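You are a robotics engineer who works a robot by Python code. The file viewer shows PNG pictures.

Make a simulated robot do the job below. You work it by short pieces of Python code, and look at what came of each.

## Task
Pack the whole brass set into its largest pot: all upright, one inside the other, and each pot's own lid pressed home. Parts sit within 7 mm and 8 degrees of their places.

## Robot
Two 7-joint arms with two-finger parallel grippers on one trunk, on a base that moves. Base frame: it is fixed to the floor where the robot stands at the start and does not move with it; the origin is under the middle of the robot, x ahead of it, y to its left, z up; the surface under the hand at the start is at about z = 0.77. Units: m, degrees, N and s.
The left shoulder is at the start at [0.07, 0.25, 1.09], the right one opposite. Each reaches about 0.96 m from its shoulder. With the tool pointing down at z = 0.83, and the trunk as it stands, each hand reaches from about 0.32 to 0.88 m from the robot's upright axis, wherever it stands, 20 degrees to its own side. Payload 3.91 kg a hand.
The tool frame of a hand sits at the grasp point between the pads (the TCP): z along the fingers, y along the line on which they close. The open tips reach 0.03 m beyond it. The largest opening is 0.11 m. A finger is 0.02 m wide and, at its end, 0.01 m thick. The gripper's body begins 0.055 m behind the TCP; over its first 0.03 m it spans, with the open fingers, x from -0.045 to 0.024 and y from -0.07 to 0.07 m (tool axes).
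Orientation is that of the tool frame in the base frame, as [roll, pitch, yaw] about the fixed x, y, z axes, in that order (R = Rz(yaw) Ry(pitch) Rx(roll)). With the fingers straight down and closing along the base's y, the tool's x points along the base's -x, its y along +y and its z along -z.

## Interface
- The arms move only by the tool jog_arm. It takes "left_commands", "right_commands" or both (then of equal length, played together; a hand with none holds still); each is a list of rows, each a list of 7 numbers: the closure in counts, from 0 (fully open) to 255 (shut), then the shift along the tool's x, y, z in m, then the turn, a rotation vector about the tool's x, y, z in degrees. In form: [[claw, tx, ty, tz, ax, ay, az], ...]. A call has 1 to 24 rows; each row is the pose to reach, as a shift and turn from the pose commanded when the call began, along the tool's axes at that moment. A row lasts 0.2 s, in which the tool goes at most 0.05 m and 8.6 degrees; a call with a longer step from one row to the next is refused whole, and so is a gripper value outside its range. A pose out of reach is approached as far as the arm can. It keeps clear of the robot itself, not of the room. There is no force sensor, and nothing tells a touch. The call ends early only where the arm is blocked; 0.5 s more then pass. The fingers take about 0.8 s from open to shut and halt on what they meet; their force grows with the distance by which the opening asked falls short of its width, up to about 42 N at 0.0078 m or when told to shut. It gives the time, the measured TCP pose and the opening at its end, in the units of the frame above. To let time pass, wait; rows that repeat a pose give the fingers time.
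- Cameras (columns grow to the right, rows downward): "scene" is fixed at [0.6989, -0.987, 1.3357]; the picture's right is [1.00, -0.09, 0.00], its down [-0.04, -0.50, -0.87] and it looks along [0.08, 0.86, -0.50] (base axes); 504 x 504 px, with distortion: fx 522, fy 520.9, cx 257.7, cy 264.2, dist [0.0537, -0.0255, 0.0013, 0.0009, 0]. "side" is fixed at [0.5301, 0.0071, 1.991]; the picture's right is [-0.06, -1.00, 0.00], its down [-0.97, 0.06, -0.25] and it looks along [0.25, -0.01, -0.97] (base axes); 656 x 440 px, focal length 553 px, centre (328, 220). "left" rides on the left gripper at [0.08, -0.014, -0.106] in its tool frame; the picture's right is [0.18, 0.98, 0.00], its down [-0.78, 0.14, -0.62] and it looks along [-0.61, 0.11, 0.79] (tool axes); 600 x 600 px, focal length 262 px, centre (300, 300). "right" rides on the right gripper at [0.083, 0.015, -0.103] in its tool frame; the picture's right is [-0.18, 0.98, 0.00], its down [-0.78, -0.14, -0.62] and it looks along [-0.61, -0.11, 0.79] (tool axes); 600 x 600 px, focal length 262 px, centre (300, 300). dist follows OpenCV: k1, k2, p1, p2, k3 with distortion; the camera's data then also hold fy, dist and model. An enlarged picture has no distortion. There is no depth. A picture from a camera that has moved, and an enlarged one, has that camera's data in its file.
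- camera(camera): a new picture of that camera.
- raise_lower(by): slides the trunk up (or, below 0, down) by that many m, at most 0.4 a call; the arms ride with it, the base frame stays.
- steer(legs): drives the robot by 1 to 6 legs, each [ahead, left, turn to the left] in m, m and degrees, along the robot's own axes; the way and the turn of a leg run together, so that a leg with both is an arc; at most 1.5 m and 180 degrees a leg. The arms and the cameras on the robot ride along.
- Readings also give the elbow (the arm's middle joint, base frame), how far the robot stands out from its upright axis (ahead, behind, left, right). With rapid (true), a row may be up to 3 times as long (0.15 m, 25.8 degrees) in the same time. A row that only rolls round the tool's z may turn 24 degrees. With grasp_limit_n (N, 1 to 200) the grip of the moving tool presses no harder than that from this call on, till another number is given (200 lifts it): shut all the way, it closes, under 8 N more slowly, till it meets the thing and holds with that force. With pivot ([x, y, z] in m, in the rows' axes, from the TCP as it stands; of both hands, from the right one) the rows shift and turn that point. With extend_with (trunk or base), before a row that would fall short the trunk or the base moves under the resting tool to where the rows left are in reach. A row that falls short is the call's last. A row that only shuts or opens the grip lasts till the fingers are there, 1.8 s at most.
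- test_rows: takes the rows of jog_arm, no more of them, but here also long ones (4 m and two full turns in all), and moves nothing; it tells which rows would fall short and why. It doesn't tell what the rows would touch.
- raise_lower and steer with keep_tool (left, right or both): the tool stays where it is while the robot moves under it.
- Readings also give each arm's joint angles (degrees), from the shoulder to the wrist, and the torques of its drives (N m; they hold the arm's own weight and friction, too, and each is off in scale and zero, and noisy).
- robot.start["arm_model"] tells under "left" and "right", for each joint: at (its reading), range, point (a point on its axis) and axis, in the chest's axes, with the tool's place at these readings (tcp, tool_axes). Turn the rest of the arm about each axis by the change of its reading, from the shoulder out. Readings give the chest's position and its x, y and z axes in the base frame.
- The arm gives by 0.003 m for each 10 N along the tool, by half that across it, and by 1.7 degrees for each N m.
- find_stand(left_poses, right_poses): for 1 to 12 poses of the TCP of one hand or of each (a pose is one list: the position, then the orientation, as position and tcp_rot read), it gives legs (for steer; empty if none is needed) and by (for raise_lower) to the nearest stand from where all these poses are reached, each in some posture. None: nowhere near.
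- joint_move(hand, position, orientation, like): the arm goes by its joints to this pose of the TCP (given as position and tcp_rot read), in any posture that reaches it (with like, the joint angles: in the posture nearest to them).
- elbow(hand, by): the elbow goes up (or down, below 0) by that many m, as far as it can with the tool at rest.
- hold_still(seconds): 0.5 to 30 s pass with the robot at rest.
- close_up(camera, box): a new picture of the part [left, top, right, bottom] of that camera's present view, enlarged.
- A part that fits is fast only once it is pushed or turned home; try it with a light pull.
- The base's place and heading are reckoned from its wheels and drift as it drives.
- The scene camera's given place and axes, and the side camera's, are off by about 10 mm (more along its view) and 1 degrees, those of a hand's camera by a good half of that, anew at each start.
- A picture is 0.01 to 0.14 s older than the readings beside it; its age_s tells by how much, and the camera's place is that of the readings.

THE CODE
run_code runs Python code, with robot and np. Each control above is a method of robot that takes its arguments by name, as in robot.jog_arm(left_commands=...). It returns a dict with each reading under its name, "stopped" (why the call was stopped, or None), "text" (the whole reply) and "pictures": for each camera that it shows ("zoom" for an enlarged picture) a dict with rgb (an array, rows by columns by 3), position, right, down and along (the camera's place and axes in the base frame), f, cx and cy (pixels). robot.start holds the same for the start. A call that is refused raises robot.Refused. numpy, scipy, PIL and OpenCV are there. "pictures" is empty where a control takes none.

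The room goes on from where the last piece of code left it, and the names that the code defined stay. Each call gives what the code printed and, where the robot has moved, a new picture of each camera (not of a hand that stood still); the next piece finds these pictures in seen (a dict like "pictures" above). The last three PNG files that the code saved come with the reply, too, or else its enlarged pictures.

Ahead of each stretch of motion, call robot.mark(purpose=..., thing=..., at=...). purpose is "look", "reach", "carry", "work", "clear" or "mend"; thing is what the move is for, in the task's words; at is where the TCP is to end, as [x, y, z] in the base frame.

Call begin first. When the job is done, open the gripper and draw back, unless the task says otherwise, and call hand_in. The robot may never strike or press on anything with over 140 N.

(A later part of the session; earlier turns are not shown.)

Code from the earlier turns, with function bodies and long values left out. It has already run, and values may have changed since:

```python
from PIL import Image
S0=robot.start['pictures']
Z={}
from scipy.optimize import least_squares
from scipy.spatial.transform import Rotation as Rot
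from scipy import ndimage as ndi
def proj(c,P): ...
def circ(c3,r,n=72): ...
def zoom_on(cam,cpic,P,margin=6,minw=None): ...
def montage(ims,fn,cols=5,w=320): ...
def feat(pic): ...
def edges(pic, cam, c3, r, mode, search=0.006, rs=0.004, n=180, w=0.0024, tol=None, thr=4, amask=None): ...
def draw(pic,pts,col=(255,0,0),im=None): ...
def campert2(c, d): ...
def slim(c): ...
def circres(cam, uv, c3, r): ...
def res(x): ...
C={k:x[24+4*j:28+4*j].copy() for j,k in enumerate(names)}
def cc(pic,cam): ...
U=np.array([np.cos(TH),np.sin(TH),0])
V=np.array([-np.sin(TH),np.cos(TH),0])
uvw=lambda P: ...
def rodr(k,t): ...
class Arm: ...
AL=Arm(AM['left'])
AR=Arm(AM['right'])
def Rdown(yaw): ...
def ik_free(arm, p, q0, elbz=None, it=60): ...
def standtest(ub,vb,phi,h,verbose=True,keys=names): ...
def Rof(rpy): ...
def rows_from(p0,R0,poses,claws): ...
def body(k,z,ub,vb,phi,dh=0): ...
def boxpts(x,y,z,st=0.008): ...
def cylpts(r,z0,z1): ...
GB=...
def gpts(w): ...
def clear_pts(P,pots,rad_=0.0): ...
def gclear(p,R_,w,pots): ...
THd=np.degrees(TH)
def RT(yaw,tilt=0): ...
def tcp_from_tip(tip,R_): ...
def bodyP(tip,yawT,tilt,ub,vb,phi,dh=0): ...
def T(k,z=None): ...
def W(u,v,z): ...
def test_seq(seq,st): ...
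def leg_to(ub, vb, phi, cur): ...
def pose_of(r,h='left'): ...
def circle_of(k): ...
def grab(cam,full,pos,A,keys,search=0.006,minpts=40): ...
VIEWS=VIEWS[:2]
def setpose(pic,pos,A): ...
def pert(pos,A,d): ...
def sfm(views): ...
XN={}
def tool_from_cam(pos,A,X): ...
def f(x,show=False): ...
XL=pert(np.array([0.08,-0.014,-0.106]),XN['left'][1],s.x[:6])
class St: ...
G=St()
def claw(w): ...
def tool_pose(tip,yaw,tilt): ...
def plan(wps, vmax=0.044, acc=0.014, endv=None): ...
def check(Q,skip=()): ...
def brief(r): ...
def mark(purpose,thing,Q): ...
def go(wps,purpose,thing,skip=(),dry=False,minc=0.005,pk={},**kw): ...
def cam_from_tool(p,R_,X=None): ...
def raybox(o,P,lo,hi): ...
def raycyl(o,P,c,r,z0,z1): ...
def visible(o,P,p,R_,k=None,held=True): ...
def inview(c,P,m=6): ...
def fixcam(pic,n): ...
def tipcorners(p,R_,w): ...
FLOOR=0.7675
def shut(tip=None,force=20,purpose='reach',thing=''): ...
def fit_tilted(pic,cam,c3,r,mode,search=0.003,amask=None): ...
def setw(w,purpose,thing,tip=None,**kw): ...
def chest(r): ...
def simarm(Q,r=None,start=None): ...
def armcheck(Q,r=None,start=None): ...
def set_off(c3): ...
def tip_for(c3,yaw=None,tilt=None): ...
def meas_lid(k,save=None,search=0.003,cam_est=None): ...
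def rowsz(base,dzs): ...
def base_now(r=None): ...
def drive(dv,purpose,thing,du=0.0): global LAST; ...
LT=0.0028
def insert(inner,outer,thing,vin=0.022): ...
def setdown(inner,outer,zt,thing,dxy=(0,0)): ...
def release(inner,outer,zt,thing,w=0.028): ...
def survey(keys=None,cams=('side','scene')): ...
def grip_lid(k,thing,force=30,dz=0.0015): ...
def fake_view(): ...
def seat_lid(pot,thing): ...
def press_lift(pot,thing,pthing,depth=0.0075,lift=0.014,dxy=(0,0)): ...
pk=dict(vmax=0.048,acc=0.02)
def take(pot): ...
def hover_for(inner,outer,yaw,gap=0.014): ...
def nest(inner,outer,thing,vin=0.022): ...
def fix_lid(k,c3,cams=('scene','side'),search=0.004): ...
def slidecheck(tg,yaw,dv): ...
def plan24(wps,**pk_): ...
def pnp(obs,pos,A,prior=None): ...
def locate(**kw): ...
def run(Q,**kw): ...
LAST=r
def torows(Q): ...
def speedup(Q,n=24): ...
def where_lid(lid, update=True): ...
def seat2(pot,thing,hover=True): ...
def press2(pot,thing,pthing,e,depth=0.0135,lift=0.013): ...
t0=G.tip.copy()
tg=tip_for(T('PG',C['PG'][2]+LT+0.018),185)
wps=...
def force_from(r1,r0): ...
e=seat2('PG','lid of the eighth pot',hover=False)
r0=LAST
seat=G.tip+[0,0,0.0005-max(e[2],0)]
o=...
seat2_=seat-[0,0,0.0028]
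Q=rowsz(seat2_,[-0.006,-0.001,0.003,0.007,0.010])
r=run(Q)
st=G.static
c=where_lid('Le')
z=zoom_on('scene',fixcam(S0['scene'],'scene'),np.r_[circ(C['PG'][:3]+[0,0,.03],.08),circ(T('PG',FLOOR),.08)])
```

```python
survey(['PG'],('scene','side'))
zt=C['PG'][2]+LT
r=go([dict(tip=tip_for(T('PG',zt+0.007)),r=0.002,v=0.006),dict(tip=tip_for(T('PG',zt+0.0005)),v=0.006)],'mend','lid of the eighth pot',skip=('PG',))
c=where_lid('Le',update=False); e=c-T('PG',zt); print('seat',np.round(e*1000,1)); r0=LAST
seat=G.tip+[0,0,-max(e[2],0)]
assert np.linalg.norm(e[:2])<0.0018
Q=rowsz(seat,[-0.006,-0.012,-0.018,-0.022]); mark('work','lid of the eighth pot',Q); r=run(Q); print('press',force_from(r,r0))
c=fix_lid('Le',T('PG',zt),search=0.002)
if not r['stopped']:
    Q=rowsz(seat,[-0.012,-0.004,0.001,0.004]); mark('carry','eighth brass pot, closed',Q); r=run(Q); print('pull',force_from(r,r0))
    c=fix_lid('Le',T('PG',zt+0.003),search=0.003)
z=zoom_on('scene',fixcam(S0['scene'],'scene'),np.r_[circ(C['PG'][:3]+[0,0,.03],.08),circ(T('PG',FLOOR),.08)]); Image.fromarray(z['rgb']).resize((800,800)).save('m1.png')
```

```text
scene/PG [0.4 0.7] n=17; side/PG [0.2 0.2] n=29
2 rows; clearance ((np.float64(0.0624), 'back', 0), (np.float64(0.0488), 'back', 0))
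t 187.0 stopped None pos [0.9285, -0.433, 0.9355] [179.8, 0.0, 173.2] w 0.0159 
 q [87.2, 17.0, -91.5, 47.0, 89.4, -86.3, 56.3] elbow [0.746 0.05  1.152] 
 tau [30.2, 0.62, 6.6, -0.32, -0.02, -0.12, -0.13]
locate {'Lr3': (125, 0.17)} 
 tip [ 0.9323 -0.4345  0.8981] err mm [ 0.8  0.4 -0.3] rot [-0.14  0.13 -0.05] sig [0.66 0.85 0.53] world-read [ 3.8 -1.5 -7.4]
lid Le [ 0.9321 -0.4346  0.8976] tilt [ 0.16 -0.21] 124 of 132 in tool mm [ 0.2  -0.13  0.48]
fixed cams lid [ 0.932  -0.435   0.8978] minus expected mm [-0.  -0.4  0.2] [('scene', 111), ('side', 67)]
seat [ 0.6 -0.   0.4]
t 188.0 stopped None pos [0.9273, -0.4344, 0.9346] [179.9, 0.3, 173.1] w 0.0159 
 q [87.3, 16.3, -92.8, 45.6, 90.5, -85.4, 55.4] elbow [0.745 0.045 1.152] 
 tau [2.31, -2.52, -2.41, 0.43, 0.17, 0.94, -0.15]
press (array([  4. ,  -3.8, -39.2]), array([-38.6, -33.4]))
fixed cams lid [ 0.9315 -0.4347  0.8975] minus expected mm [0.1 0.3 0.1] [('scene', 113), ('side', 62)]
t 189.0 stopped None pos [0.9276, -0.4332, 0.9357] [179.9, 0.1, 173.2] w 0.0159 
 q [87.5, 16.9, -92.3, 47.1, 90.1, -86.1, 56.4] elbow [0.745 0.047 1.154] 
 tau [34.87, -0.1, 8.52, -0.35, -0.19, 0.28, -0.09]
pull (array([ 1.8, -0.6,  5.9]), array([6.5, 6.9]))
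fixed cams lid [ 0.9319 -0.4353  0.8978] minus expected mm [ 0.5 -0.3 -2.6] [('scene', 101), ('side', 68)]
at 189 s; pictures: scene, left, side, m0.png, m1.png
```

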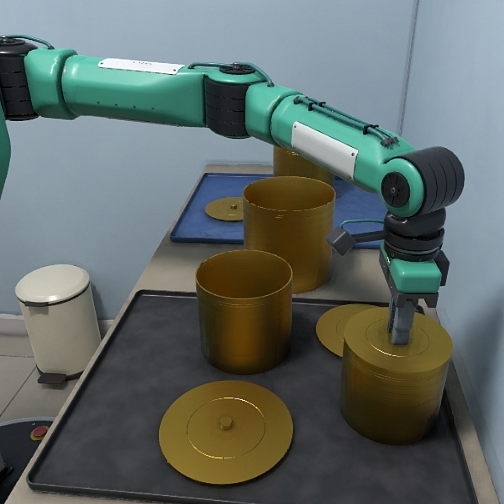

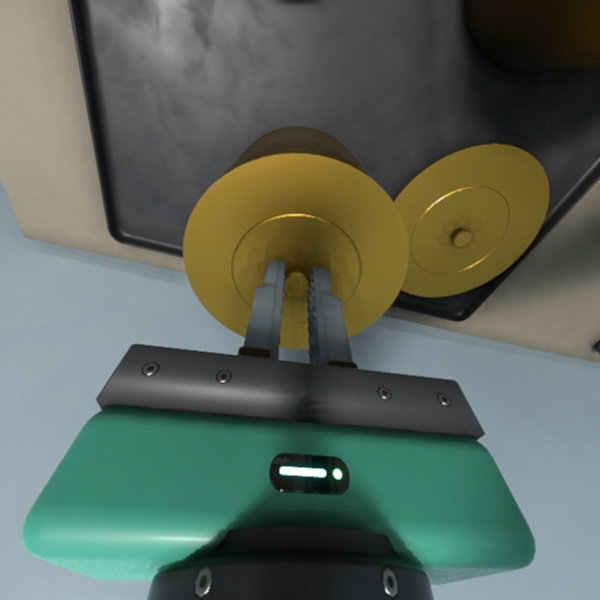

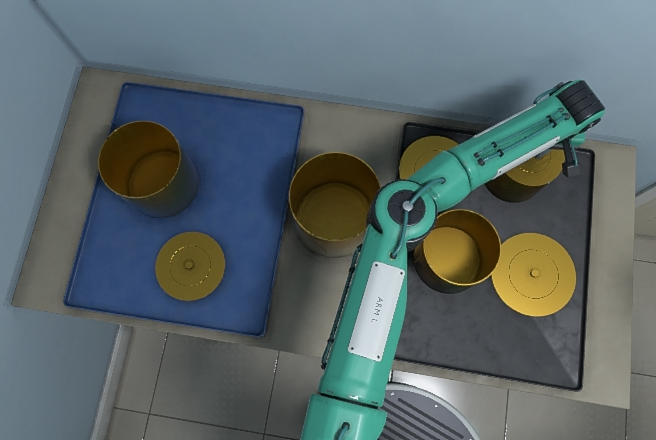

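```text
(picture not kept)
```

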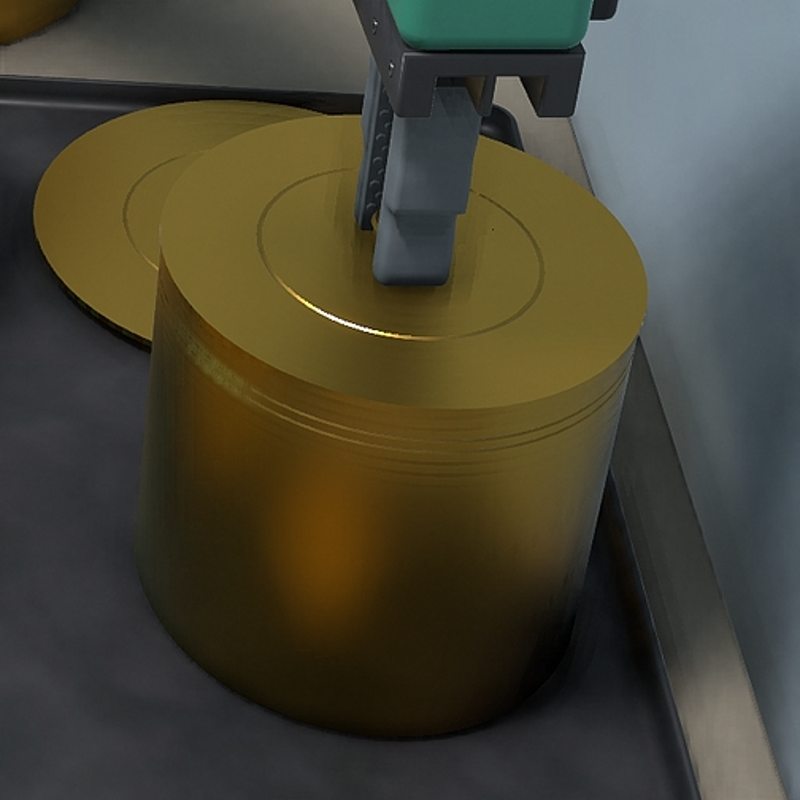

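```python
Q=rowsz(seat,[0.007,0.010,0.013,0.016]); mark('carry','eighth brass pot, closed',Q); r=run(Q); print('pull',force_from(r,r0))
st=G.static; G.static=[k for k in st if k!='PG']; G.tip=G.tip-[0,0,0.004]; c=where_lid('Le'); G.static=st; print('lifted',np.round((c-T('PG',zt))*1000,1))
z=zoom_on('scene',fixcam(S0['scene'],'scene'),np.r_[circ(C['PG'][:3]+[0,0,.03],.08),circ(T('PG',FLOOR),.08)]); Image.fromarray(z['rgb']).resize((800,800)).save('m1.png')
```

```text
t 190.3 stopped None pos [0.9288, -0.4341, 0.9506] [180.0, 0.1, 173.2] w 0.0159 
 q [88.6, 17.1, -91.8, 47.5, 90.3, -87.4, 56.5] elbow [0.743 0.049 1.163] 
 tau [29.92, -0.73, 6.81, -0.42, 0.03, -0.2, -0.15]
pull (array([-0.5, -0.4,  0.1]), array([-0.4,  0.8]))
locate {'Lr3': (123, 0.19)} 
 tip [ 0.9318 -0.4342  0.9148] err mm [0.3 0.7 4.8] rot [-0.    0.09  0.  ] sig [0.47 0.92 0.35] world-read [ 3.  -0.1 -5.8]
lid Le [ 0.9317 -0.4344  0.9144] tilt [ 0.35 -0.17] 120 of 132 in tool mm [ 0.11 -0.14  0.41]
fixed cams lid [ 0.9314 -0.4352  0.9147] minus expected mm [-0.2 -0.8  0.3] [('scene', 114), ('side', 73)]
lifted [ 0.  -0.2 17.3]
at 190 s; pictures: scene, left, side, m1.png
```

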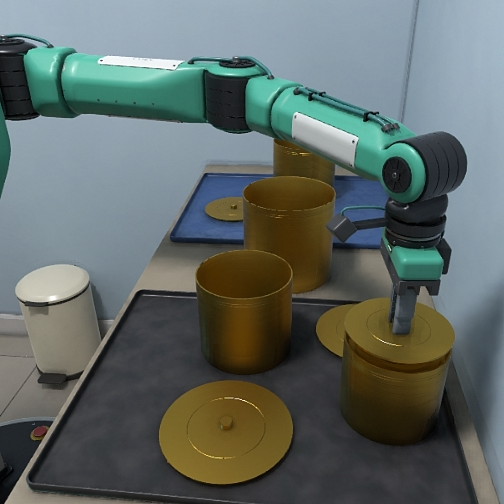

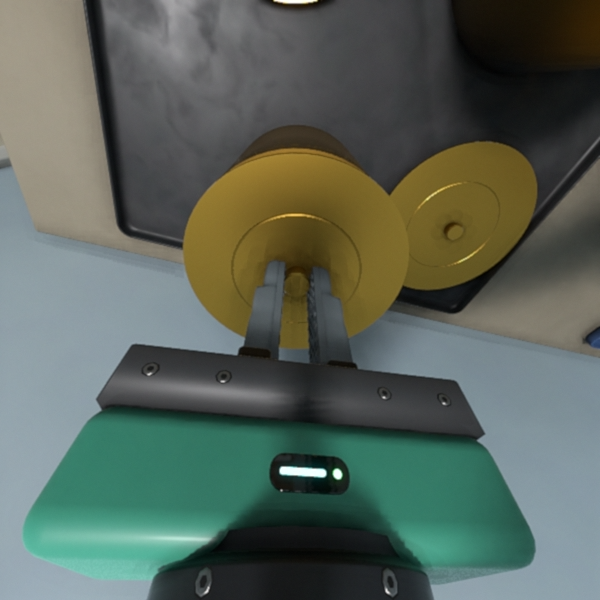

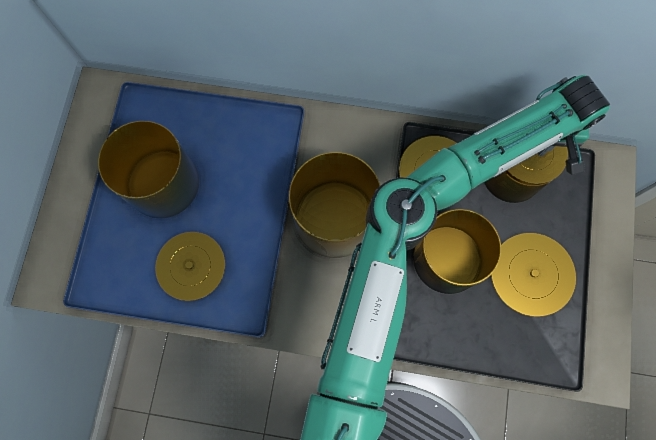

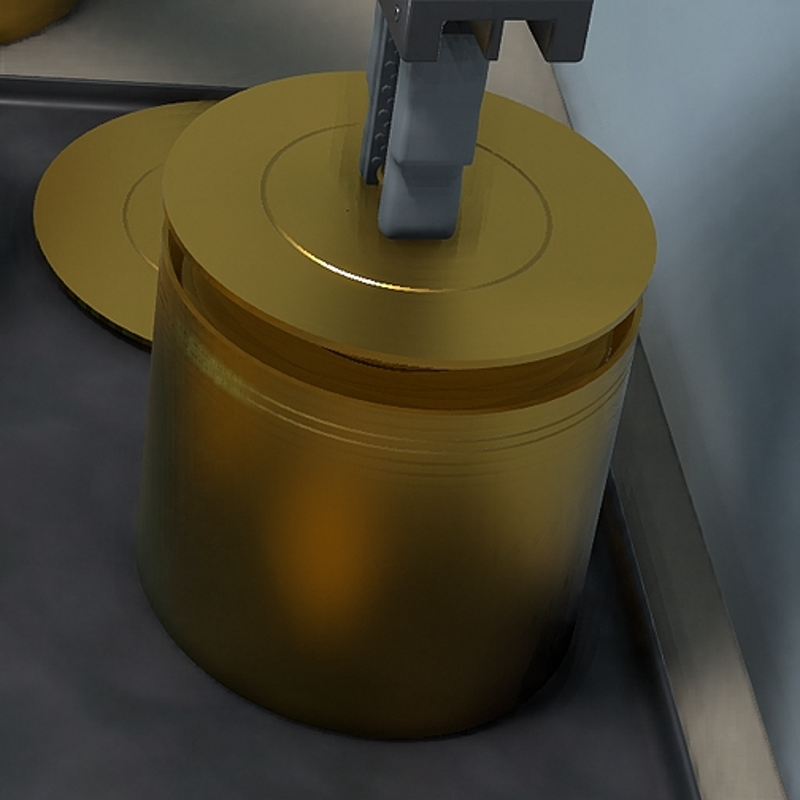

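```python
Z['r2']=robot.close_up(camera='right',box=[140,235,260,355])['pictures']['zoom']
Z['r3']=robot.close_up(camera='right',box=[370,200,490,320])['pictures']['zoom']
print(LAST['right_position'],LAST['right_tcp_rot'],LAST['right_joint angles'],LAST['right_elbow'],LAST['robot x, y, heading'],LAST['chest position'])
survey(['PG'],('scene',))
montage([Z['r2']['rgb'],Z['r3']['rgb']],'m1.png',cols=2,w=600)
```

```text
[0.4876, -0.6851, 1.247] [-180.0, 0.0, 147.2] [110.5, 46.4, -78.0, 94.3, -72.5, 115.0, -126.8] [0.1627, -0.7818, 1.2787] [0.1634, -0.1528, -33.0] [0.1699, -0.1566, 1.1718]
scene/PG [ 0.4 -0.2] n=37
at 190 s; pictures: m0.png, m1.png
```

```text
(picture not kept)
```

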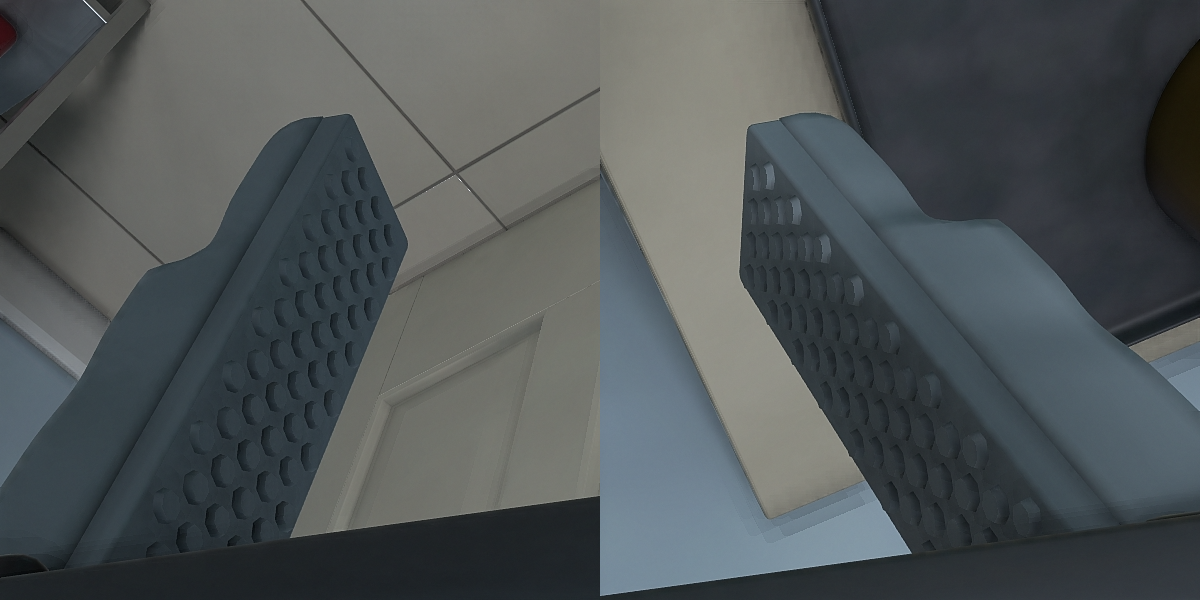

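```python
tipR=[(Z['r2'],(351,114),(.0097,-.0559,.03)),(Z['r2'],(408,244),(-.0097,-.0559,.03)),(Z['r3'],(148,126),(.0097,.0559,.03)),(Z['r3'],(139,275),(-.0097,.0559,.03))]
def f(x,show=False):
    X=pert(np.array([0.083,0.015,-0.103]),XN['right'][1],x[:6]); r=[]
    for pic,uv,P in tipR: r+=list((proj(setpose(pic,*X),np.array(P))[0]-uv)/1.5)
    for v,off in ((VIEWS[1],(.005,.0004,-.0065)),(VIEWS[3],(.003,.0005,-.0068))):
        p,R_=tool_from_cam(v['pos'],v['A'],X); r+=list((R_[:2,2]-v['read'][1][:2,2])/np.radians(0.08)); r+=[(p[2]-v['read'][0][2]-off[2])/0.0008]
        if show: print(np.round((p-v['read'][0])*1000,1),np.round(Rot.from_matrix(R_@v['read'][1].T).as_rotvec(degrees=True),2))
    if show: print(np.round(r,1),X[0])
    return np.array(r)
s=least_squares(f,np.zeros(6),x_scale=0.01); f(s.x,True); print(np.sqrt(np.diag(np.linalg.inv(s.jac.T@s.jac))))
XR=pert(np.array([0.083,0.015,-0.103]),XN['right'][1],s.x); XLL=XL; ALL=AL; GBL=GB.copy(); GBR=GB*[1,-1,1]
def simpath(arm,q0,poses,st):
    # poses: world (p,R); st: (ub,vb,phi,chest z)
    Rb=Rot.from_euler('z',THd+st[2],degrees=True).as_matrix(); B=st[0]*U+st[1]*V+Rb@[0.008,0,0]+[0,0,st[3]-0.012]
    q=np.radians(q0); P,Rq,_,_=arm.fk(q); prev=(Rb@P+B,Rb@Rq); out=[]
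    for p,R_ in poses:
        dr=Rot.from_matrix(R_@prev[1].T).as_rotvec()
        for t in np.linspace(0,1,25)[1:]:
            pt=Rb.T@(prev[0]+(p-prev[0])*t-B); Rt=Rb.T@Rot.from_rotvec(dr*t).as_matrix()@prev[1]
            for it in range(3):
                P,Rq,pts,ax=arm.fk(q); e=np.r_[pt-P,Rot.from_matrix(Rt@Rq.T).as_rotvec()]; J=arm.jac(P,pts,ax)
                q=q+J.T@np.linalg.solve(J@J.T+1e-5*np.eye(6),e)
        prev=(p,R_); pts=arm.fk(q)[2]@Rb.T+B
        c=min(clear_pts(np.linspace(pts[1],pts[3],15),G.pots,.07),clear_pts(np.linspace(pts[3],pts[5],15),G.pots,.05))
        print(' ',uvw(p)[0],np.round(np.degrees(q)),'elbow',uvw(pts[3])[0],'clr %.3f %s'%c)
    return np.degrees(q)
def two(c,z,rin,al,w):
    a=np.cos(np.radians(al))*V-np.sin(np.radians(al))*U; R_=RT(180+al+THd)
    return [(np.r_[c[:2],z+0.03]+s*a*(rin+w/2),R_) for s in (1,-1)]
stC=(0.205,0.21,14,1.171)
seq=[(C['PA'],0.96,.0823,5),(C['PA'],0.896,.0823,5),(C['PA'],1.09,.0823,5),(C['P11'],1.09,.0823,15),(C['P11'],0.895,.0823,15),(C['P11'],0.97,.0823,15),(C['PF'],0.97,.0748,30),(C['PF'],0.878,.0748,30),(C['PF'],1.07,.0748,30),(C['P11'],1.07,.0748,15),(C['P11'],0.88,.0748,15)]
PP=[two(c,z,r_,al,0.06) for c,z,r_,al in seq]
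print('left'); ql=simpath(ALL,LAST['left_joint angles'],[(T('Le',1.03),RT(185+THd)),(T('Le',0.805),RT(185+THd)),(T('Le',0.99),RT(185+THd))]+[p[0] for p in PP],stC)
print('right'); qr=simpath(AR,LAST['right_joint angles'],[p[1] for p in PP]+[(T('P11',1.02),RT(180+THd)),(T('PG',1.02),RT(180+THd)),(T('PG',0.88),RT(180+THd))],stC)
```

```text
[ 4.4 -0.2 -5.7] [-0.05 -0.07 -0.01]
[ 3.7  0.2 -5.7] [ 0.08  0.04 -0.08]
[ 0.1 -0.3  0.8 -0.2 -0.8 -1.   0.   1.2  0.9 -0.7  1.  -0.6  1.   1.4] [ 0.07592623  0.01077951 -0.11088857]
[0.00026751 0.00018573 0.00023544 0.00098593 0.00154072 0.00141923]
left
  [0.83  0.361 1.03 ] [ 95.  13. -89.  77.  94. -94.  56.] elbow [0.58  0.634 1.195] clr 0.139 leftwall
  [0.83  0.361 0.805] [ 79.  11. -98.  72.  82. -77.  54.] elbow [0.579 0.62  1.079] clr 0.067 P11
  [0.83  0.361 0.99 ] [ 92.  13. -90.  78.  92. -91.  56.] elbow [0.581 0.635 1.175] clr 0.138 leftwall
  [0.845 0.685 0.99 ] [ 92.  37. -91.  67.  91. -91.  21.] elbow [0.484 0.768 1.172] clr 0.005 leftwall
  [0.845 0.685 0.926] [ 87.  37. -92.  67.  89. -86.  21.] elbow [0.485 0.767 1.143] clr 0.006 leftwall
  [0.845 0.685 1.12 ] [ 102.   34.  -88.   62.   95. -102.   19.] elbow [0.49  0.754 1.231] clr 0.019 leftwall
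  [0.806 0.272 1.12 ] [103.   4. -86.  74. 101. -98.  73.] elbow [0.593 0.57  1.253] clr 0.203 leftwall
  [0.806 0.272 0.925] [ 89.   5. -96.  78.  90. -84.  75.] elbow [0.602 0.579 1.152] clr 0.121 P11
  [0.806 0.272 1.   ] [ 94.   5. -92.  78.  95. -90.  74.] elbow [0.6   0.58  1.191] clr 0.193 leftwall
  [ 0.726 -0.011  1.   ] [ 95. -31. -91.  55.  96. -90. 102.] elbow [0.592 0.334 1.191] clr 0.206 P11
  [ 0.726 -0.011  0.908] [ 87. -31. -98.  54.  92. -83. 102.] elbow [0.592 0.332 1.141] clr 0.130 P11
  [ 0.726 -0.011  1.1  ] [104. -32. -84.  51. 100. -97. 100.] elbow [0.581 0.327 1.243] clr 0.283 P11
  [0.808 0.264 1.1  ] [100.   3. -84.  74.  98. -99.  73.] elbow [0.599 0.565 1.232] clr 0.208 leftwall
  [0.808 0.264 0.91 ] [ 86.   4. -94.  77.  87. -85.  74.] elbow [0.603 0.572 1.132] clr 0.106 P11
right
  [0.865 0.461 0.99 ] [  92.   -3.  -90.   52.  -88.   91. -116.] elbow [0.713 0.123 1.173] clr 0.161 P11
  [0.865 0.461 0.926] [  87.   -3.  -93.   51.  -91.   86. -116.] elbow [0.712 0.124 1.14 ] clr 0.128 P11
  [0.865 0.461 1.12 ] [ 102.   -6.  -86.   45.  -84.  100. -119.] elbow [0.698 0.137 1.242] clr 0.208 back
  [0.864 0.055 1.12 ] [ 101.   51.  -83.   95.  -82.  105. -136.] elbow [ 0.663 -0.241  1.212] clr 0.209 back
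  [0.864 0.055 0.925] [  85.   53.  -90.   99.  -93.   87. -136.] elbow [ 0.658 -0.253  1.138] clr 0.121 P11
  [0.864 0.055 1.   ] [  91.   53.  -87.   99.  -89.   94. -136.] elbow [ 0.659 -0.253  1.166] clr 0.196 P11
  [ 0.831 -0.192  1.   ] [  91.   81.  -87.  100.  -89.   94. -177.] elbow [ 0.51  -0.376  1.162] clr 0.226 PF
  [ 0.831 -0.192  0.908] [  83.   81.  -92.  100.  -92.   82. -177.] elbow [ 0.513 -0.375  1.149] clr 0.137 PF
  [ 0.831 -0.192  1.1  ] [  99.   79.  -81.   97.  -86.  107. -177.] elbow [ 0.525 -0.368  1.178] clr 0.242 back
  [0.862 0.062 1.1  ] [  98.   51.  -83.   96.  -83.  103. -135.] elbow [ 0.666 -0.24   1.202] clr 0.211 back
  [0.862 0.062 0.91 ] [  83.   52.  -90.   98.  -95.   86. -135.] elbow [ 0.661 -0.248  1.129] clr 0.106 P11
  [0.835 0.163 1.02 ] [  92.   41.  -85.   99.  -88.   96. -108.] elbow [ 0.702 -0.181  1.172] clr 0.192 PF
  [ 1.003 -0.227  1.02 ] [  93.   58.  -86.   55.  -92.   96. -169.] elbow [ 0.638 -0.279  1.172] clr 0.070 back
  [ 1.003 -0.227  0.88 ] [  80.   57.  -88.   54.  -91.   82. -169.] elbow [ 0.639 -0.276  1.121] clr 0.070 back
at 190 s; pictures: none, as the robot has not moved
```

```python
HF=('tip','yaw','tilt','w','held','lid','cb','meas','err','log')
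G.h='left'; HS={'right':dict(tip=None,yaw=0,tilt=0.,w=0.11,held=None,lid=np.zeros(3),cb=np.zeros(3),meas=None,err=np.zeros(3),log=[])}
def use(h):
    global XL,AL,GB
    HS[G.h]={k:getattr(G,k) for k in HF}; G.h=h
    for k in HF: setattr(G,k,HS[h][k])
    XL,AL,GB=(XLL,ALL,GBL) if h=='left' else (XR,AR,GBR)
def brief(r,h=None):
    h=h or G.h
    print('t',r['t'],h,'stopped',r['stopped'],'pos',r[h+'_position'],r[h+'_tcp_rot'],'w',r[h+'_width'],'\n q',r[h+'_joint angles'],'elbow',uvw(np.array(r[h+'_elbow']))[0],'\n tau',r[h+'_joint torques'])
def run(Q,**kw):
    global LAST
    for i in range(0,len(Q),24):
        q=Q[i:i+24]; r=robot.jog_arm(**{G.h+'_commands':torows(q)},**kw); LAST=r
        G.tip=q[-1,:3].copy(); G.yaw,G.tilt,G.w=q[-1,3:6]
        G.log.append((q[-1].copy(),{k:v for k,v in r.items() if k!='pictures'})); brief(r)
        if r['stopped'] or 'short' in r['text']: print(r['text']); break
    return r
def go(wps,purpose,thing,skip=(),dry=False,minc=0.005,pk={},**kw):
    Q=plan(wps,**pk); c=check(Q,skip); print(len(Q),'rows; clearance',c)
    if dry: return Q
    assert c[0][0]>minc and c[1][0]>minc
    if np.linalg.norm(Q[-1,:3]-G.tip)>0.03 and len(Q)<=24:
        t=robot.test_rows(**{G.h+'_commands':torows(Q)})['text']; assert t.startswith('every row'),t
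    mark(purpose,thing,Q); return run(Q,**kw)
def simarm(Q,r=None,start=None):
    r=r or LAST; q=np.radians(r[G.h+'_joint angles']); P0,R0,_,_=AL.fk(q)
    s=start if start is not None else np.r_[G.tip,G.yaw,G.tilt]
    pw,Rw=tool_pose(s[:3],s[3],s[4]); Rm=R0@Rw.T; out=[]
    for row in Q:
        p,R_=tool_pose(row[:3],row[3],row[4]); pt=P0+Rm@(p-pw); Rt=Rm@R_
        for it in range(12):
            P,Rq,pts,ax=AL.fk(q); e=np.r_[pt-P,Rot.from_matrix(Rt@Rq.T).as_rotvec()]; J=AL.jac(P,pts,ax)
            q=q+(0.3 if it<8 else 1)*J.T@np.linalg.solve(J@J.T+1e-5*np.eye(6),e)
        out.append((np.degrees(q),(AL.fk(q)[2]-P0)@Rm+pw))
    return out
def force_from(r1,r0,h=None):
    h=h or G.h; arm=ALL if h=='left' else AR
    q=np.radians(r1[h+'_joint angles']); P,R_,pts,ax=arm.fk(q); J=arm.jac(P+0.03*R_[:,2],pts,ax)
    d=np.array(r1[h+'_joint torques'])-np.array(r0[h+'_joint torques'])
    sg=np.array([.6,.6,.3,.4,.15,.15,.08]); F=np.linalg.lstsq(J[:3].T/sg[:,None],d/sg,rcond=None)[0]
    F=chest(r1)[1]@F; return np.round([F@U,F@V,F[2]],1)   # force of the hand on the thing: u,v,z
def visible(o,P,p,R_,k=None,held=True):
    ot=R_.T@(o-p); Pt=(P-p)@R_; w=LAST[G.h+'_width']/2
    hid=raybox(ot,Pt,np.array([-.05,-.07,-.10]),np.array([.027,.07,-.053]))
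    for s_ in (1,-1):
        for lo,hi in (([-.012,w-.001,-.01],[.012,w+.013,.032]),([-.012,w-.001,-.06],[.012,w+.02,.004])):
            a_,b_=np.array(lo)*[1,s_,1],np.array(hi)*[1,s_,1]; hid|=raybox(ot,Pt,np.minimum(a_,b_),np.maximum(a_,b_))
    for q in G.pots:
        if q!=k and not (k in INSIDE and q in INSIDE[k]): hid|=raycyl(o,P,C[q],C[q][3]+0.003,0.76,C[q][2]+0.001)
    if G.held and held:
        t=p+0.03*R_[:,2]; hid|=raycyl(o,P,t,G.held[0]+0.003,t[2]-G.held[1],t[2]+0.003)
    return ~hid
INSIDE={}
def locate(keys=None,nmax=5,search=0.005,update=True,show=False,exclude=()):
    h=G.h; R_=Rot.from_rotvec([0,0,G.hoff],degrees=True).as_matrix()@pose_of(LAST,h)[1]
    p=G.tip-0.03*R_[:,2]; pos,A=cam_from_tool(p,R_); cp=setpose(S0[h],pos,A); cand=[]
    for k in (keys or G.static):
        if k in exclude: continue
        P=circ(C[k][:3],C[k][3],180); ok=inview(cp,P)&visible(pos,P,p,R_,k); ok=ndi.binary_erosion(np.tile(ok,3),iterations=3)[180:360]
        d=C[k][:3]-pos; dist=np.linalg.norm(d)
        if ok.mean()>0.22 and -d[2]/dist>0.3: cand.append((dist/ok.mean()**0.5,k,ok,P))
    cand.sort(key=lambda c:c[0]); obs=[]
    for _,k,ok,P in cand[:nmax]:
        z=zoom_on(h,cp,P[ok],margin=14)
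        o=edges(z,setpose(z,pos,A),C[k][:3],C[k][3],circle_of(k)[2],search=search,rs=0.001,amask=lambda a:ok*1.0)
        if o is not None and len(o[1])>=0.5*ok.sum(): obs.append((z,k,o[1]))
    if not obs:
        print('nothing seen'); G.meas=(p,R_); VIEWS.append(dict(cam='fake',pos=pos,A=A,obs=[])); G.err=np.zeros(3); return None
    pos2,A2,e,sg=pnp(obs,pos,A,prior=True)
    p2,R2=tool_from_cam(pos2,A2,XL); tip=p2+0.03*R2[:,2]
    per={k:(len(uv),round(float(np.sqrt(np.mean(circres(setpose(z,pos2,A2),uv,C[k][:3],C[k][3])**2))),2)) for z,k,uv in obs}
    print('locate',h,per,'\n tip',np.round(tip,4),'err mm',np.round((tip-G.tip)*1000,1),'rot vs reading',np.round(Rot.from_matrix(R2@R_.T).as_rotvec(degrees=True),2),'sig',np.round(sg[:3]*1000,2),'world-read',np.round((p2-LAST[h+'_position'])*1000,1))
    VIEWS.append(dict(cam=h,stand=G.stand,read=pose_of(LAST,h),pos=pos2,A=A2,obs=[(slim(z),k,uv) for z,k,uv in obs]))
    G.meas=(p2,R2); G.err=tip-G.tip
    if update: G.tip=tip
    if show: montage([draw(z,uv) for z,k,uv in obs],'m1.png',cols=3,w=400)
    return p2,R2
def meas_lid(k,save=None,search=0.003):
    h=G.h; v=VIEWS[-1]; p,R_=G.meas; c3=p+0.03*R_[:,2]+R_@G.lid; cp=setpose(S0[h],v['pos'],v['A'])
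    P=circ(c3,C[k][3],180); pots=G.pots; G.pots=[]; ok=inview(cp,P)&visible(v['pos'],P,p,R_,held=False); G.pots=pots
    ok=ndi.binary_erosion(np.tile(ok,3),iterations=2)[180:360]
    z=zoom_on(h,cp,P[ok],margin=16); cz=setpose(z,v['pos'],v['A'])
    o=fit_tilted(z,cz,c3,C[k][3],'step',search=search,amask=lambda a:ok*1.0)
    print('lid',k,np.round(o[0],4),'tilt',np.round(o[1],2),o[2],'of',ok.sum(),'in tool mm',np.round(1000*R_.T@(o[0]-p-0.03*R_[:,2]),2))
    if save: Image.fromarray(draw(z,proj(cz,circ(o[0],C[k][3]))-0.5)).save(save)
    return o
def from_reading(h):
    p,R_=pose_of(LAST,h); R_=Rot.from_rotvec([0,0,G.hoff],degrees=True).as_matrix()@R_
    return p+G.off+0.03*R_[:,2], (np.degrees(np.arctan2(R_[1,0],R_[0,0]))-THd)%360
def drive_to(ub,vb,phi,purpose,thing,n=2):
    global LAST
    b=base_now(); s0=np.r_[uvw(np.r_[b[:2],0])[0,:2],b[2]-THd]; legs=[]; cur=b.copy()
    for t in np.linspace(0,1,n+1)[1:]:
        s=s0+(np.array([ub,vb,phi])-s0)*t; legs.append(leg_to(*s,cur)); cur=np.r_[(s[0]*U+s[1]*V)[:2],s[2]+THd]
    Rz=Rot.from_euler('z',cur[2]-b[2],degrees=True).as_matrix(); at=Rz@(G.tip+[0,0,.03]-np.r_[b[:2],0])+np.r_[cur[:2],0]-G.off
    print(s0,legs); robot.mark(purpose=purpose,thing=thing,at=[round(float(v),4) for v in at])
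    r=robot.steer(legs=legs); LAST=r; G.stand+=1
    if r['stopped']: print(r['text'])
    b=base_now(); print('base uv',uvw(np.r_[b[:2],0])[0,:2],'phi',b[2]-THd,r['stands out'])
    h0=G.h
    for h in ('left','right'):
        use(h); G.tip,G.yaw=from_reading(h); brief(r)
    use(h0); return r
stC=(0.205,0.195,22)
def ride(P,st):   # where a point must be now, to be at P after the drive
    b=base_now(); Rz=Rot.from_euler('z',b[2]-(st[2]+THd),degrees=True).as_matrix()
    return Rz@(P-(st[0]*U+st[1]*V))+np.r_[b[:2],0], b[2]-(st[2]+THd)
tg,dy=ride(T('Le',0.985),stC); print(uvw(tg),dy)
wps=[dict(tip=G.tip+[0,0,0.06],r=0.04),dict(tip=tg,yaw=185+dy)]
Q=go(wps,'mend','lid of the eighth pot',skip=('PG',),dry=True); armcheck(Q)
r=go(wps,'mend','lid of the eighth pot',skip=('PG',))
r=drive_to(*stC,'mend','lid of the eighth pot')
```

```text
[[ 0.766 -0.421  0.985]] -43.09400860178791
14 rows; clearance ((np.float64(0.0625), 'back', 0), (np.float64(0.0489), 'back', 0))
arm clearance (0.07, 'back', 0, 3) end q [ 94.   2. -89.  68.  93. -92.  49.] elbow [ 0.73  -0.052  1.189] limit margins [ 76.  25.  55.  46.  71.  23. 115.]
14 rows; clearance ((np.float64(0.0625), 'back', 0), (np.float64(0.0489), 'back', 0))
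t 193.6 left stopped None pos [0.6581, -0.5743, 1.0212] [-179.9, 0.1, 130.1] w 0.0159 
 q [93.6, 2.3, -89.3, 68.4, 92.8, -91.8, 49.2] elbow [ 0.722 -0.049  1.202] 
 tau [27.35, -0.02, 8.58, -0.87, 0.09, -0.19, -0.02]
[  0.196      -0.115     -21.0940086] [[-0.023667424840555572, 0.1539250477153694, 21.547004300893956], [0.0347952100581018, 0.15205243626688747, 21.547004300893956]]
base uv [0.209 0.194] phi 22.00599139821209 [0.695, 0.29, 0.313, 0.609]
t 196.8 left stopped None pos [0.8876, 0.1756, 1.0218] [179.9, -0.2, 173.2] w 0.0159 
 q [93.6, 1.9, -89.3, 67.9, 92.9, -92.1, 49.1] elbow [0.546 0.599 1.199] 
 tau [27.59, 0.49, 8.2, -0.96, -0.07, -0.24, -0.05]
t 196.8 right stopped None pos [0.8385, -0.0227, 1.2463] [179.9, -0.1, -169.8] w 0.1099 
 q [110.1, 46.6, -78.0, 94.6, -72.8, 114.7, -126.7] elbow [ 0.721 -0.164  1.281] 
 tau [17.94, -4.24, 9.36, -3.74, 0.13, 0.04, -0.16]
at 197 s; pictures: scene, right, left, side
```

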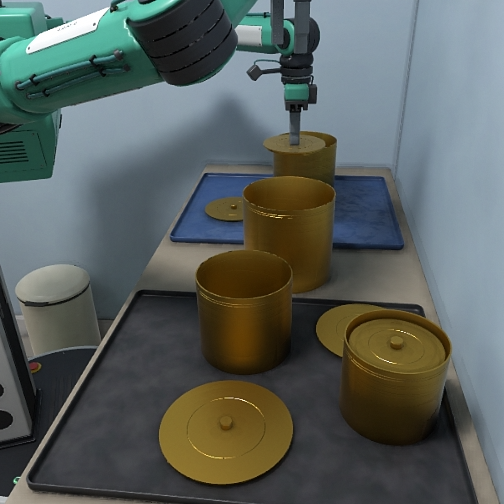

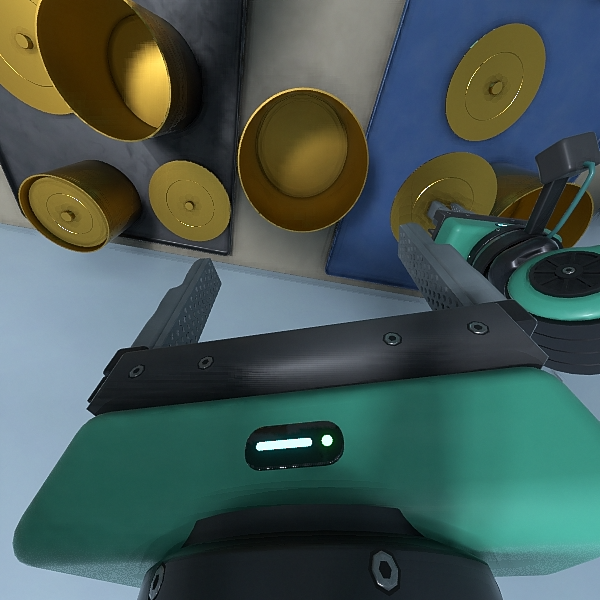

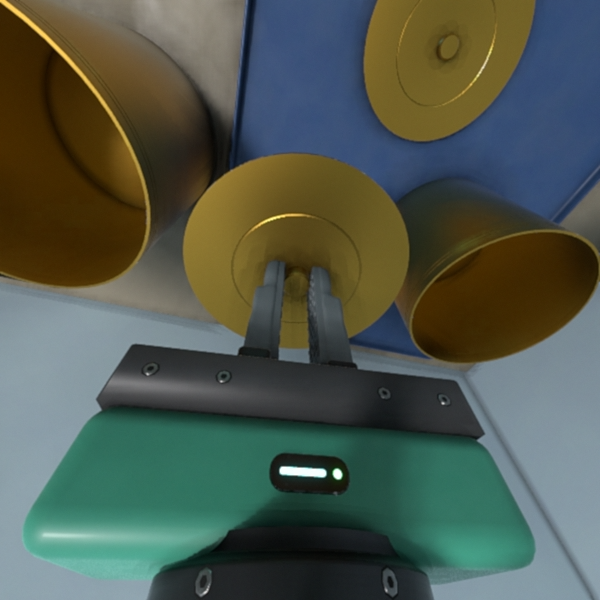

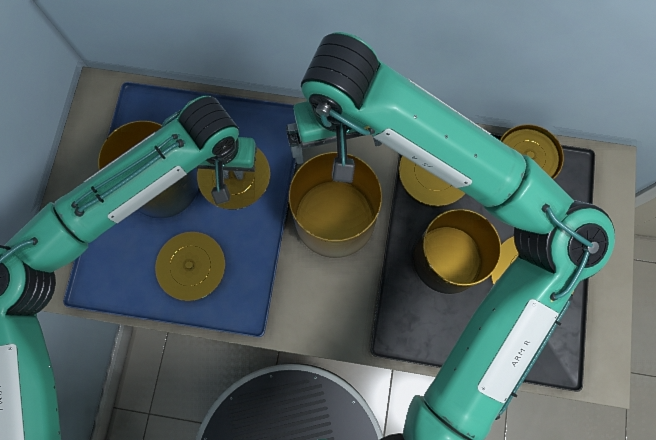

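```python
use('right'); locate(keys=['P11','Lr3','PF','PG','Lb'],search=0.01); print('yaw',G.yaw,(np.degrees(np.arctan2(G.meas[1][1,0],G.meas[1][0,0]))-THd)%360)
use('left'); locate(search=0.01); print('yaw',G.yaw,(np.degrees(np.arctan2(G.meas[1][1,0],G.meas[1][0,0]))-THd)%360); o=meas_lid('Le'); set_off(o[0])
G.cb=np.array([0,-0.1,0.])
wps=[dict(tip=tip_for(T('Le',C['Le'][2]+0.012)))]
Q=go(wps,'mend','lid of the eighth pot',dry=True); armcheck(Q)
r=go(wps,'mend','lid of the eighth pot'); locate(); o=meas_lid('Le'); set_off(o[0])
r=go([dict(tip=G.tip+[0,0,C['Le'][2]-o[0][2]-0.0003],v=0.008)],'mend','lid of the eighth pot')
r=setw(0.034,'clear','lid of the eighth pot'); G.held=None
locate(); o=meas_lid('Le'); print(o[0]-C['Le'][:3])
```

```text
locate right {'P11': (180, 0.2), 'PF': (104, 0.55), 'PG': (180, 0.46), 'Lr3': (180, 0.35), 'Lb': (180, 0.18)} 
 tip [ 0.8435 -0.0219  1.2102] err mm [1.1 1.8 0.9] rot vs reading [-0.    0.09  0.23] sig [0.11 0.13 0.1 ] world-read [ 5.2  0.8 -6.1]
yaw 202.10599139821204 202.33577920577534
locate left {'PA': (115, 0.39), 'P11': (81, 0.25), 'Lb': (106, 0.23)} 
 tip [0.8929 0.1759 0.9856] err mm [1.4 1.3 0.8] rot vs reading [-0.02 -0.    0.04] sig [0.14 0.08 0.08] world-read [ 5.4  0.3 -6.2]
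yaw 185.1059913982121 185.14284279814535
lid Le [0.8926 0.1758 0.9853] tilt [ 0.22 -0.19] 131 of 132 in tool mm [ 0.28 -0.14  0.33]
8 rows; clearance ((np.float64(0.0371), 'P11', 4), (np.float64(0.0343), 'P11', 2))
arm clearance (0.072, 'P11', 7, 3) end q [ 79.   1. -98.  64.  83. -78.  48.] elbow [0.552 0.592 1.086] limit margins [ 77.  24.  49.  62.  71.  23. 123.]
8 rows; clearance ((np.float64(0.0371), 'P11', 4), (np.float64(0.0343), 'P11', 2))
t 199.3 left stopped None pos [0.883, 0.1772, 0.8244] [179.9, -0.2, 173.2] w 0.0159 
 q [78.7, 0.7, -97.3, 64.0, 82.8, -78.4, 47.8] elbow [0.539 0.588 1.098] 
 tau [27.11, -1.29, 7.93, 0.39, 0.13, -0.21, -0.15]
locate left {'Lb': (48, 0.31)} 
 tip [0.8881 0.1769 0.7876] err mm [-0.3  0.2  0.7] rot vs reading [0.02 0.   0.  ] sig [0.22 0.43 0.42] world-read [ 5.2 -0.3 -6.8]
lid Le [0.8878 0.1768 0.7873] tilt [ 0.2  -0.15] 132 of 132 in tool mm [ 0.2  -0.15  0.22]
2 rows; clearance ((np.float64(0.0373), 'P11', 2), (np.float64(0.0344), 'P11', 0))
t 200.1 left stopped None pos [0.8818, 0.1776, 0.8109] [179.9, -0.1, 173.2] w 0.0159 
 q [77.6, 0.5, -97.6, 63.1, 82.1, -77.5, 47.3] elbow [0.54  0.586 1.087] 
 tau [24.97, -1.52, 6.74, 0.19, -0.04, -0.28, -0.1]
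t 200.7 left stopped None pos [0.8815, 0.1774, 0.8109] [180.0, -0.1, 173.2] w 0.034 
 q [77.6, 0.6, -97.6, 63.2, 82.0, -77.5, 47.4] elbow [0.54  0.586 1.087] 
 tau [24.5, -2.45, 6.39, 1.34, 0.19, -0.2, -0.07]
locate left {'Lb': (44, 0.31)} 
 tip [0.8879 0.1778 0.775 ] err mm [-0.2  0.9  0.5] rot vs reading [ 0.01  0.   -0.  ] sig [0.23 0.42 0.43] world-read [ 6.4  0.4 -5.9]
lid Le [0.888  0.1774 0.7747] tilt [-0.02  0.03] 120 of 120 in tool mm [-0.14 -0.4   0.24]
[-7.43217962e-05  7.09763311e-04  1.92673001e-04]
at 201 s; pictures: scene, left, side, 669_zoom.png, 672_zoom.png, 673_zoom.png
```

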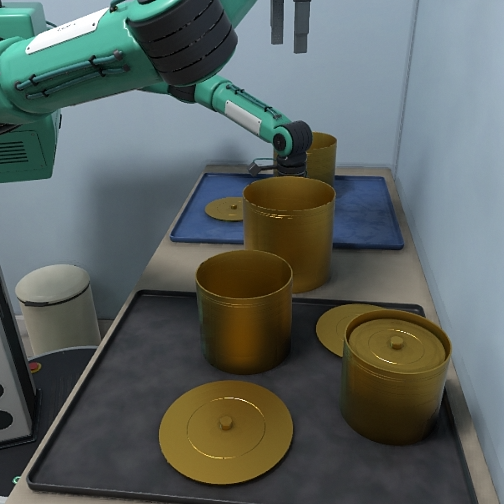

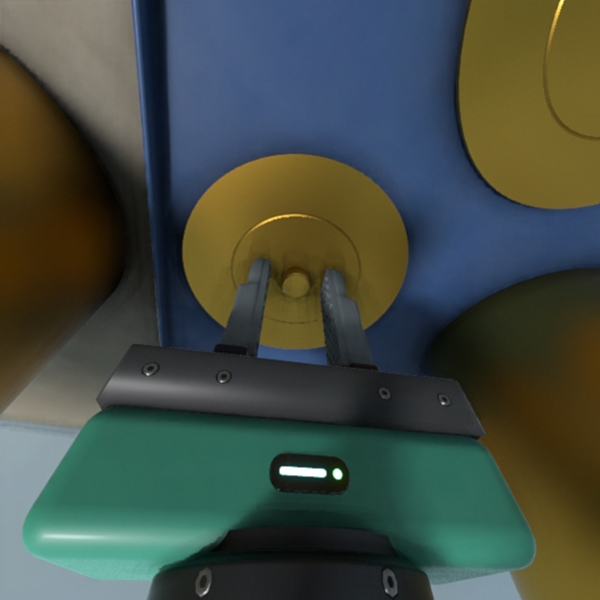

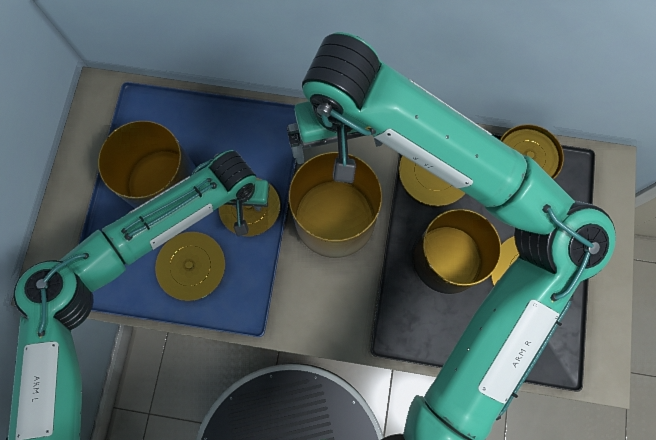

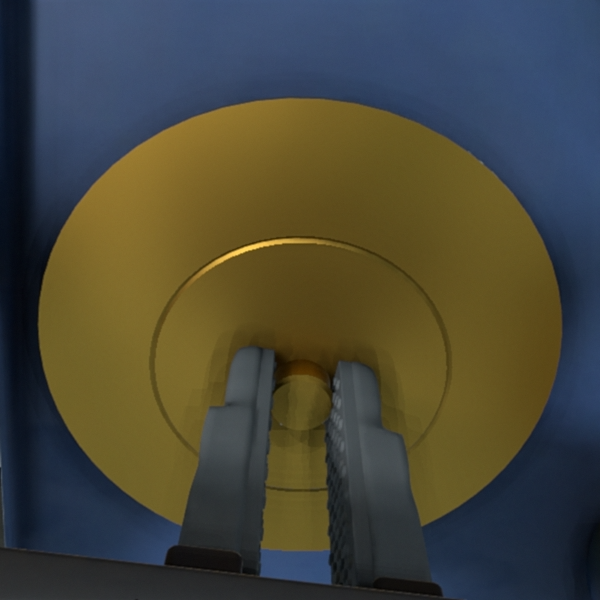

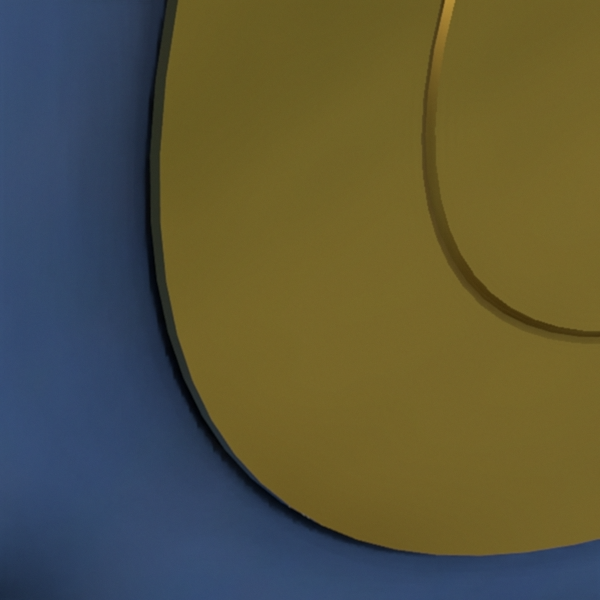

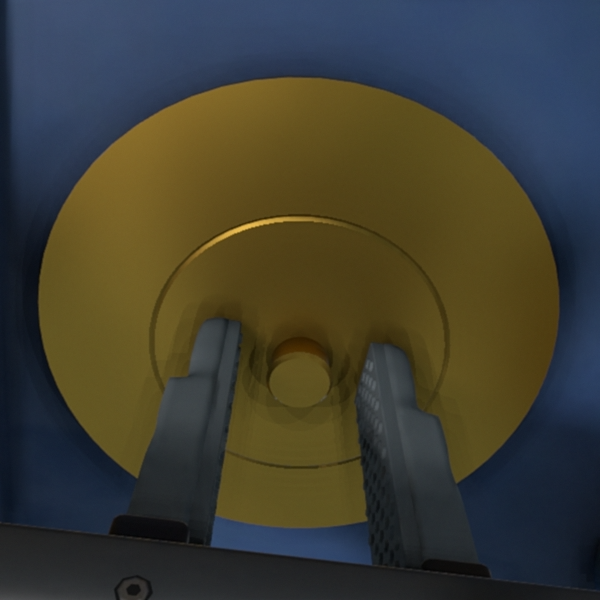

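```python
C['Le'][:2]=o[0][:2]; G.static.append('Le'); G.off=np.array([0.0054,0.0003,-0.0063]); G.hoff=-0.28
def resample(Q,n,delay=0):
    s=np.r_[G.tip,G.yaw,G.tilt,G.w]; A_=np.r_[[s],Q]; ts=np.clip(np.linspace(0,1,n+1)[1:]*(len(Q)+delay)-delay,0,None)
    return np.array([np.interp(ts,np.arange(len(A_)),A_[:,j]) for j in range(6)]).T
from scipy.spatial import cKDTree
def mutual(QL,QR):
    m=9
    for a,b in zip(QL,QR):
        use('left'); p,R_=tool_pose(a[:3],a[3],a[4]); A_=gpts(a[5])@R_.T+p
        use('right'); p,R_=tool_pose(b[:3],b[3],b[4]); B_=gpts(b[5])@R_.T+p
        m=min(m,cKDTree(A_).query(B_)[0].min())
    return m
def rows2(QL,QR):
    use('left'); a=torows(QL); use('right'); b=torows(QR); use('left'); return dict(left_commands=a,right_commands=b)
def run2(QL,QR,purpose,thing,test=True,**kw):
    global LAST
    rw=rows2(QL,QR)
    if test:
        t=robot.test_rows(**rw)['text']; assert t.startswith('every row'),t
    mark(purpose,thing,QL); r=robot.jog_arm(**rw,**kw); LAST=r
    for h,Q in (('right',QR),('left',QL)):
        use(h); G.tip=Q[-1,:3].copy(); G.yaw,G.tilt,G.w=Q[-1,3:6]; G.log.append((Q[-1].copy(),{k:v for k,v in r.items() if k!='pictures'})); brief(r)
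    if r['stopped'] or 'short' in r['text']: print(r['text'])
    return r
def axis2(al): return np.cos(np.radians(al))*V-np.sin(np.radians(al))*U
W2=0.07; AL2=10
def tips2(c,z,rpad,al): return [np.r_[c[:2],z]+s*axis2(al)*(rpad+W2/2) for s in (1,-1)]
tl,tr=tips2(C['PA'],0.948,0.070,AL2)
use('left'); t0=G.tip.copy()
QL=plan([dict(tip=t0+[0,0,0.19],r=0.06,w=0.04),dict(tip=tl+[0,0,0.03]-0.02*V,yaw=180+AL2,w=W2,r=0.03),dict(tip=tl)],**pk); n=len(QL)+2; QL=np.r_[QL,QL[-1:],QL[-1:]]
print(check(QL,())); armcheck(QL)
use('right')
QR=plan([dict(tip=W(0.86,0.36,1.10),w=W2,yaw=195,r=0.1),dict(tip=tr+[0,0,0.04],yaw=180+AL2,r=0.03),dict(tip=tr)],**pk); QR=resample(QR,n,delay=max(0,n-len(QR))); print(check(QR,())); armcheck(QR)
print(n,'mutual',mutual(QL,QR), robot.test_rows(**rows2(QL,QR))['text'])
```

```text
((np.float64(0.0168), 'PA', 16), (9,))
arm clearance (0.047, 'leftwall', 15, 1) end q [ 90.  25. -90.  59.  90. -90.  22.] elbow [0.471 0.736 1.168] limit margins [ 78.  24.  50.  57.  73.  23. 122.]
((np.float64(0.0168), 'PA', 16), (9,))
arm clearance (0.165, 'P11', 15, 1) end q [  90.    7.  -91.   58.  -89.   90. -116.] elbow [0.752 0.12  1.17 ] limit margins [60. 30. 56. 50. 75.  0. 45.]
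16 mutual 0.0739999999999999 every row is in reach
at 201 s; pictures: scene, side
```

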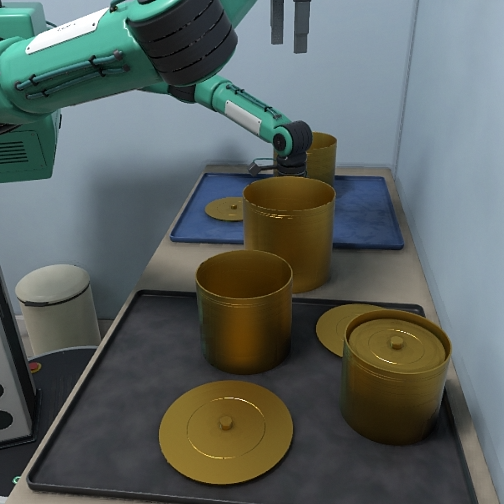

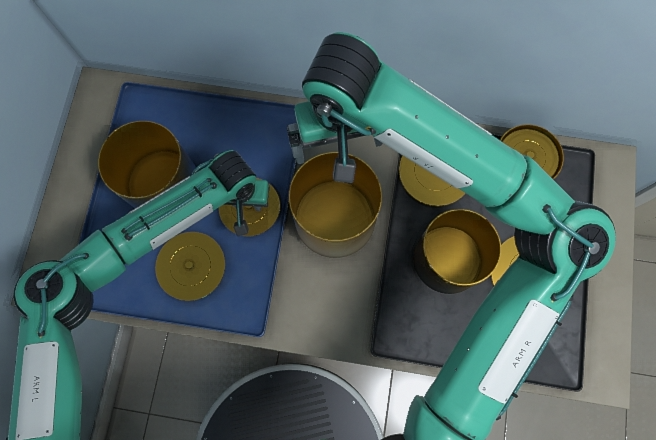

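```python
r=run2(QL,QR,'reach','tenth brass pot',test=False)
def loc2(update=True,**kw):
    for h in ('right','left'): use(h); locate(update=update,**kw)
loc2()
```

```text
t 204.9 right stopped None pos [0.9456, 0.2752, 0.9866] [-180.0, -0.4, 178.2] w 0.0699 
 q [95.3, 6.5, -100.2, 59.0, -80.5, 84.5, -116.6] elbow [0.741 0.12  1.211] 
 tau [24.82, 0.05, 8.53, -3.03, 0.33, 0.18, -0.17]
t 204.9 left stopped None pos [0.9518, 0.4826, 0.9821] [-179.9, -0.2, 177.9] w 0.0699 
 q [90.0, 24.8, -90.4, 59.8, 90.2, -89.6, 22.9] elbow [0.457 0.732 1.18 ] 
 tau [27.87, -0.01, 7.3, -0.4, -0.08, -0.15, -0.06]
locate right {'PA': (78, 0.39), 'Le': (180, 0.29)} 
 tip [0.9516 0.2757 0.9506] err mm [-1.3  1.9  2.6] rot vs reading [-0.06 -0.03  0.29] sig [0.13 0.31 0.19] world-read [ 6.2  0.5 -6. ]
locate left {'PA': (108, 0.25)} 
 tip [0.9593 0.4838 0.9473] err mm [-1.9  0.2 -0.7] rot vs reading [ 0.11 -0.07  0.01] sig [0.37 0.42 0.33] world-read [ 7.5  1.2 -4.8]
at 205 s; pictures: scene, right, left, side, 678_zoom.png, 679_zoom.png, 680_zoom.png
```

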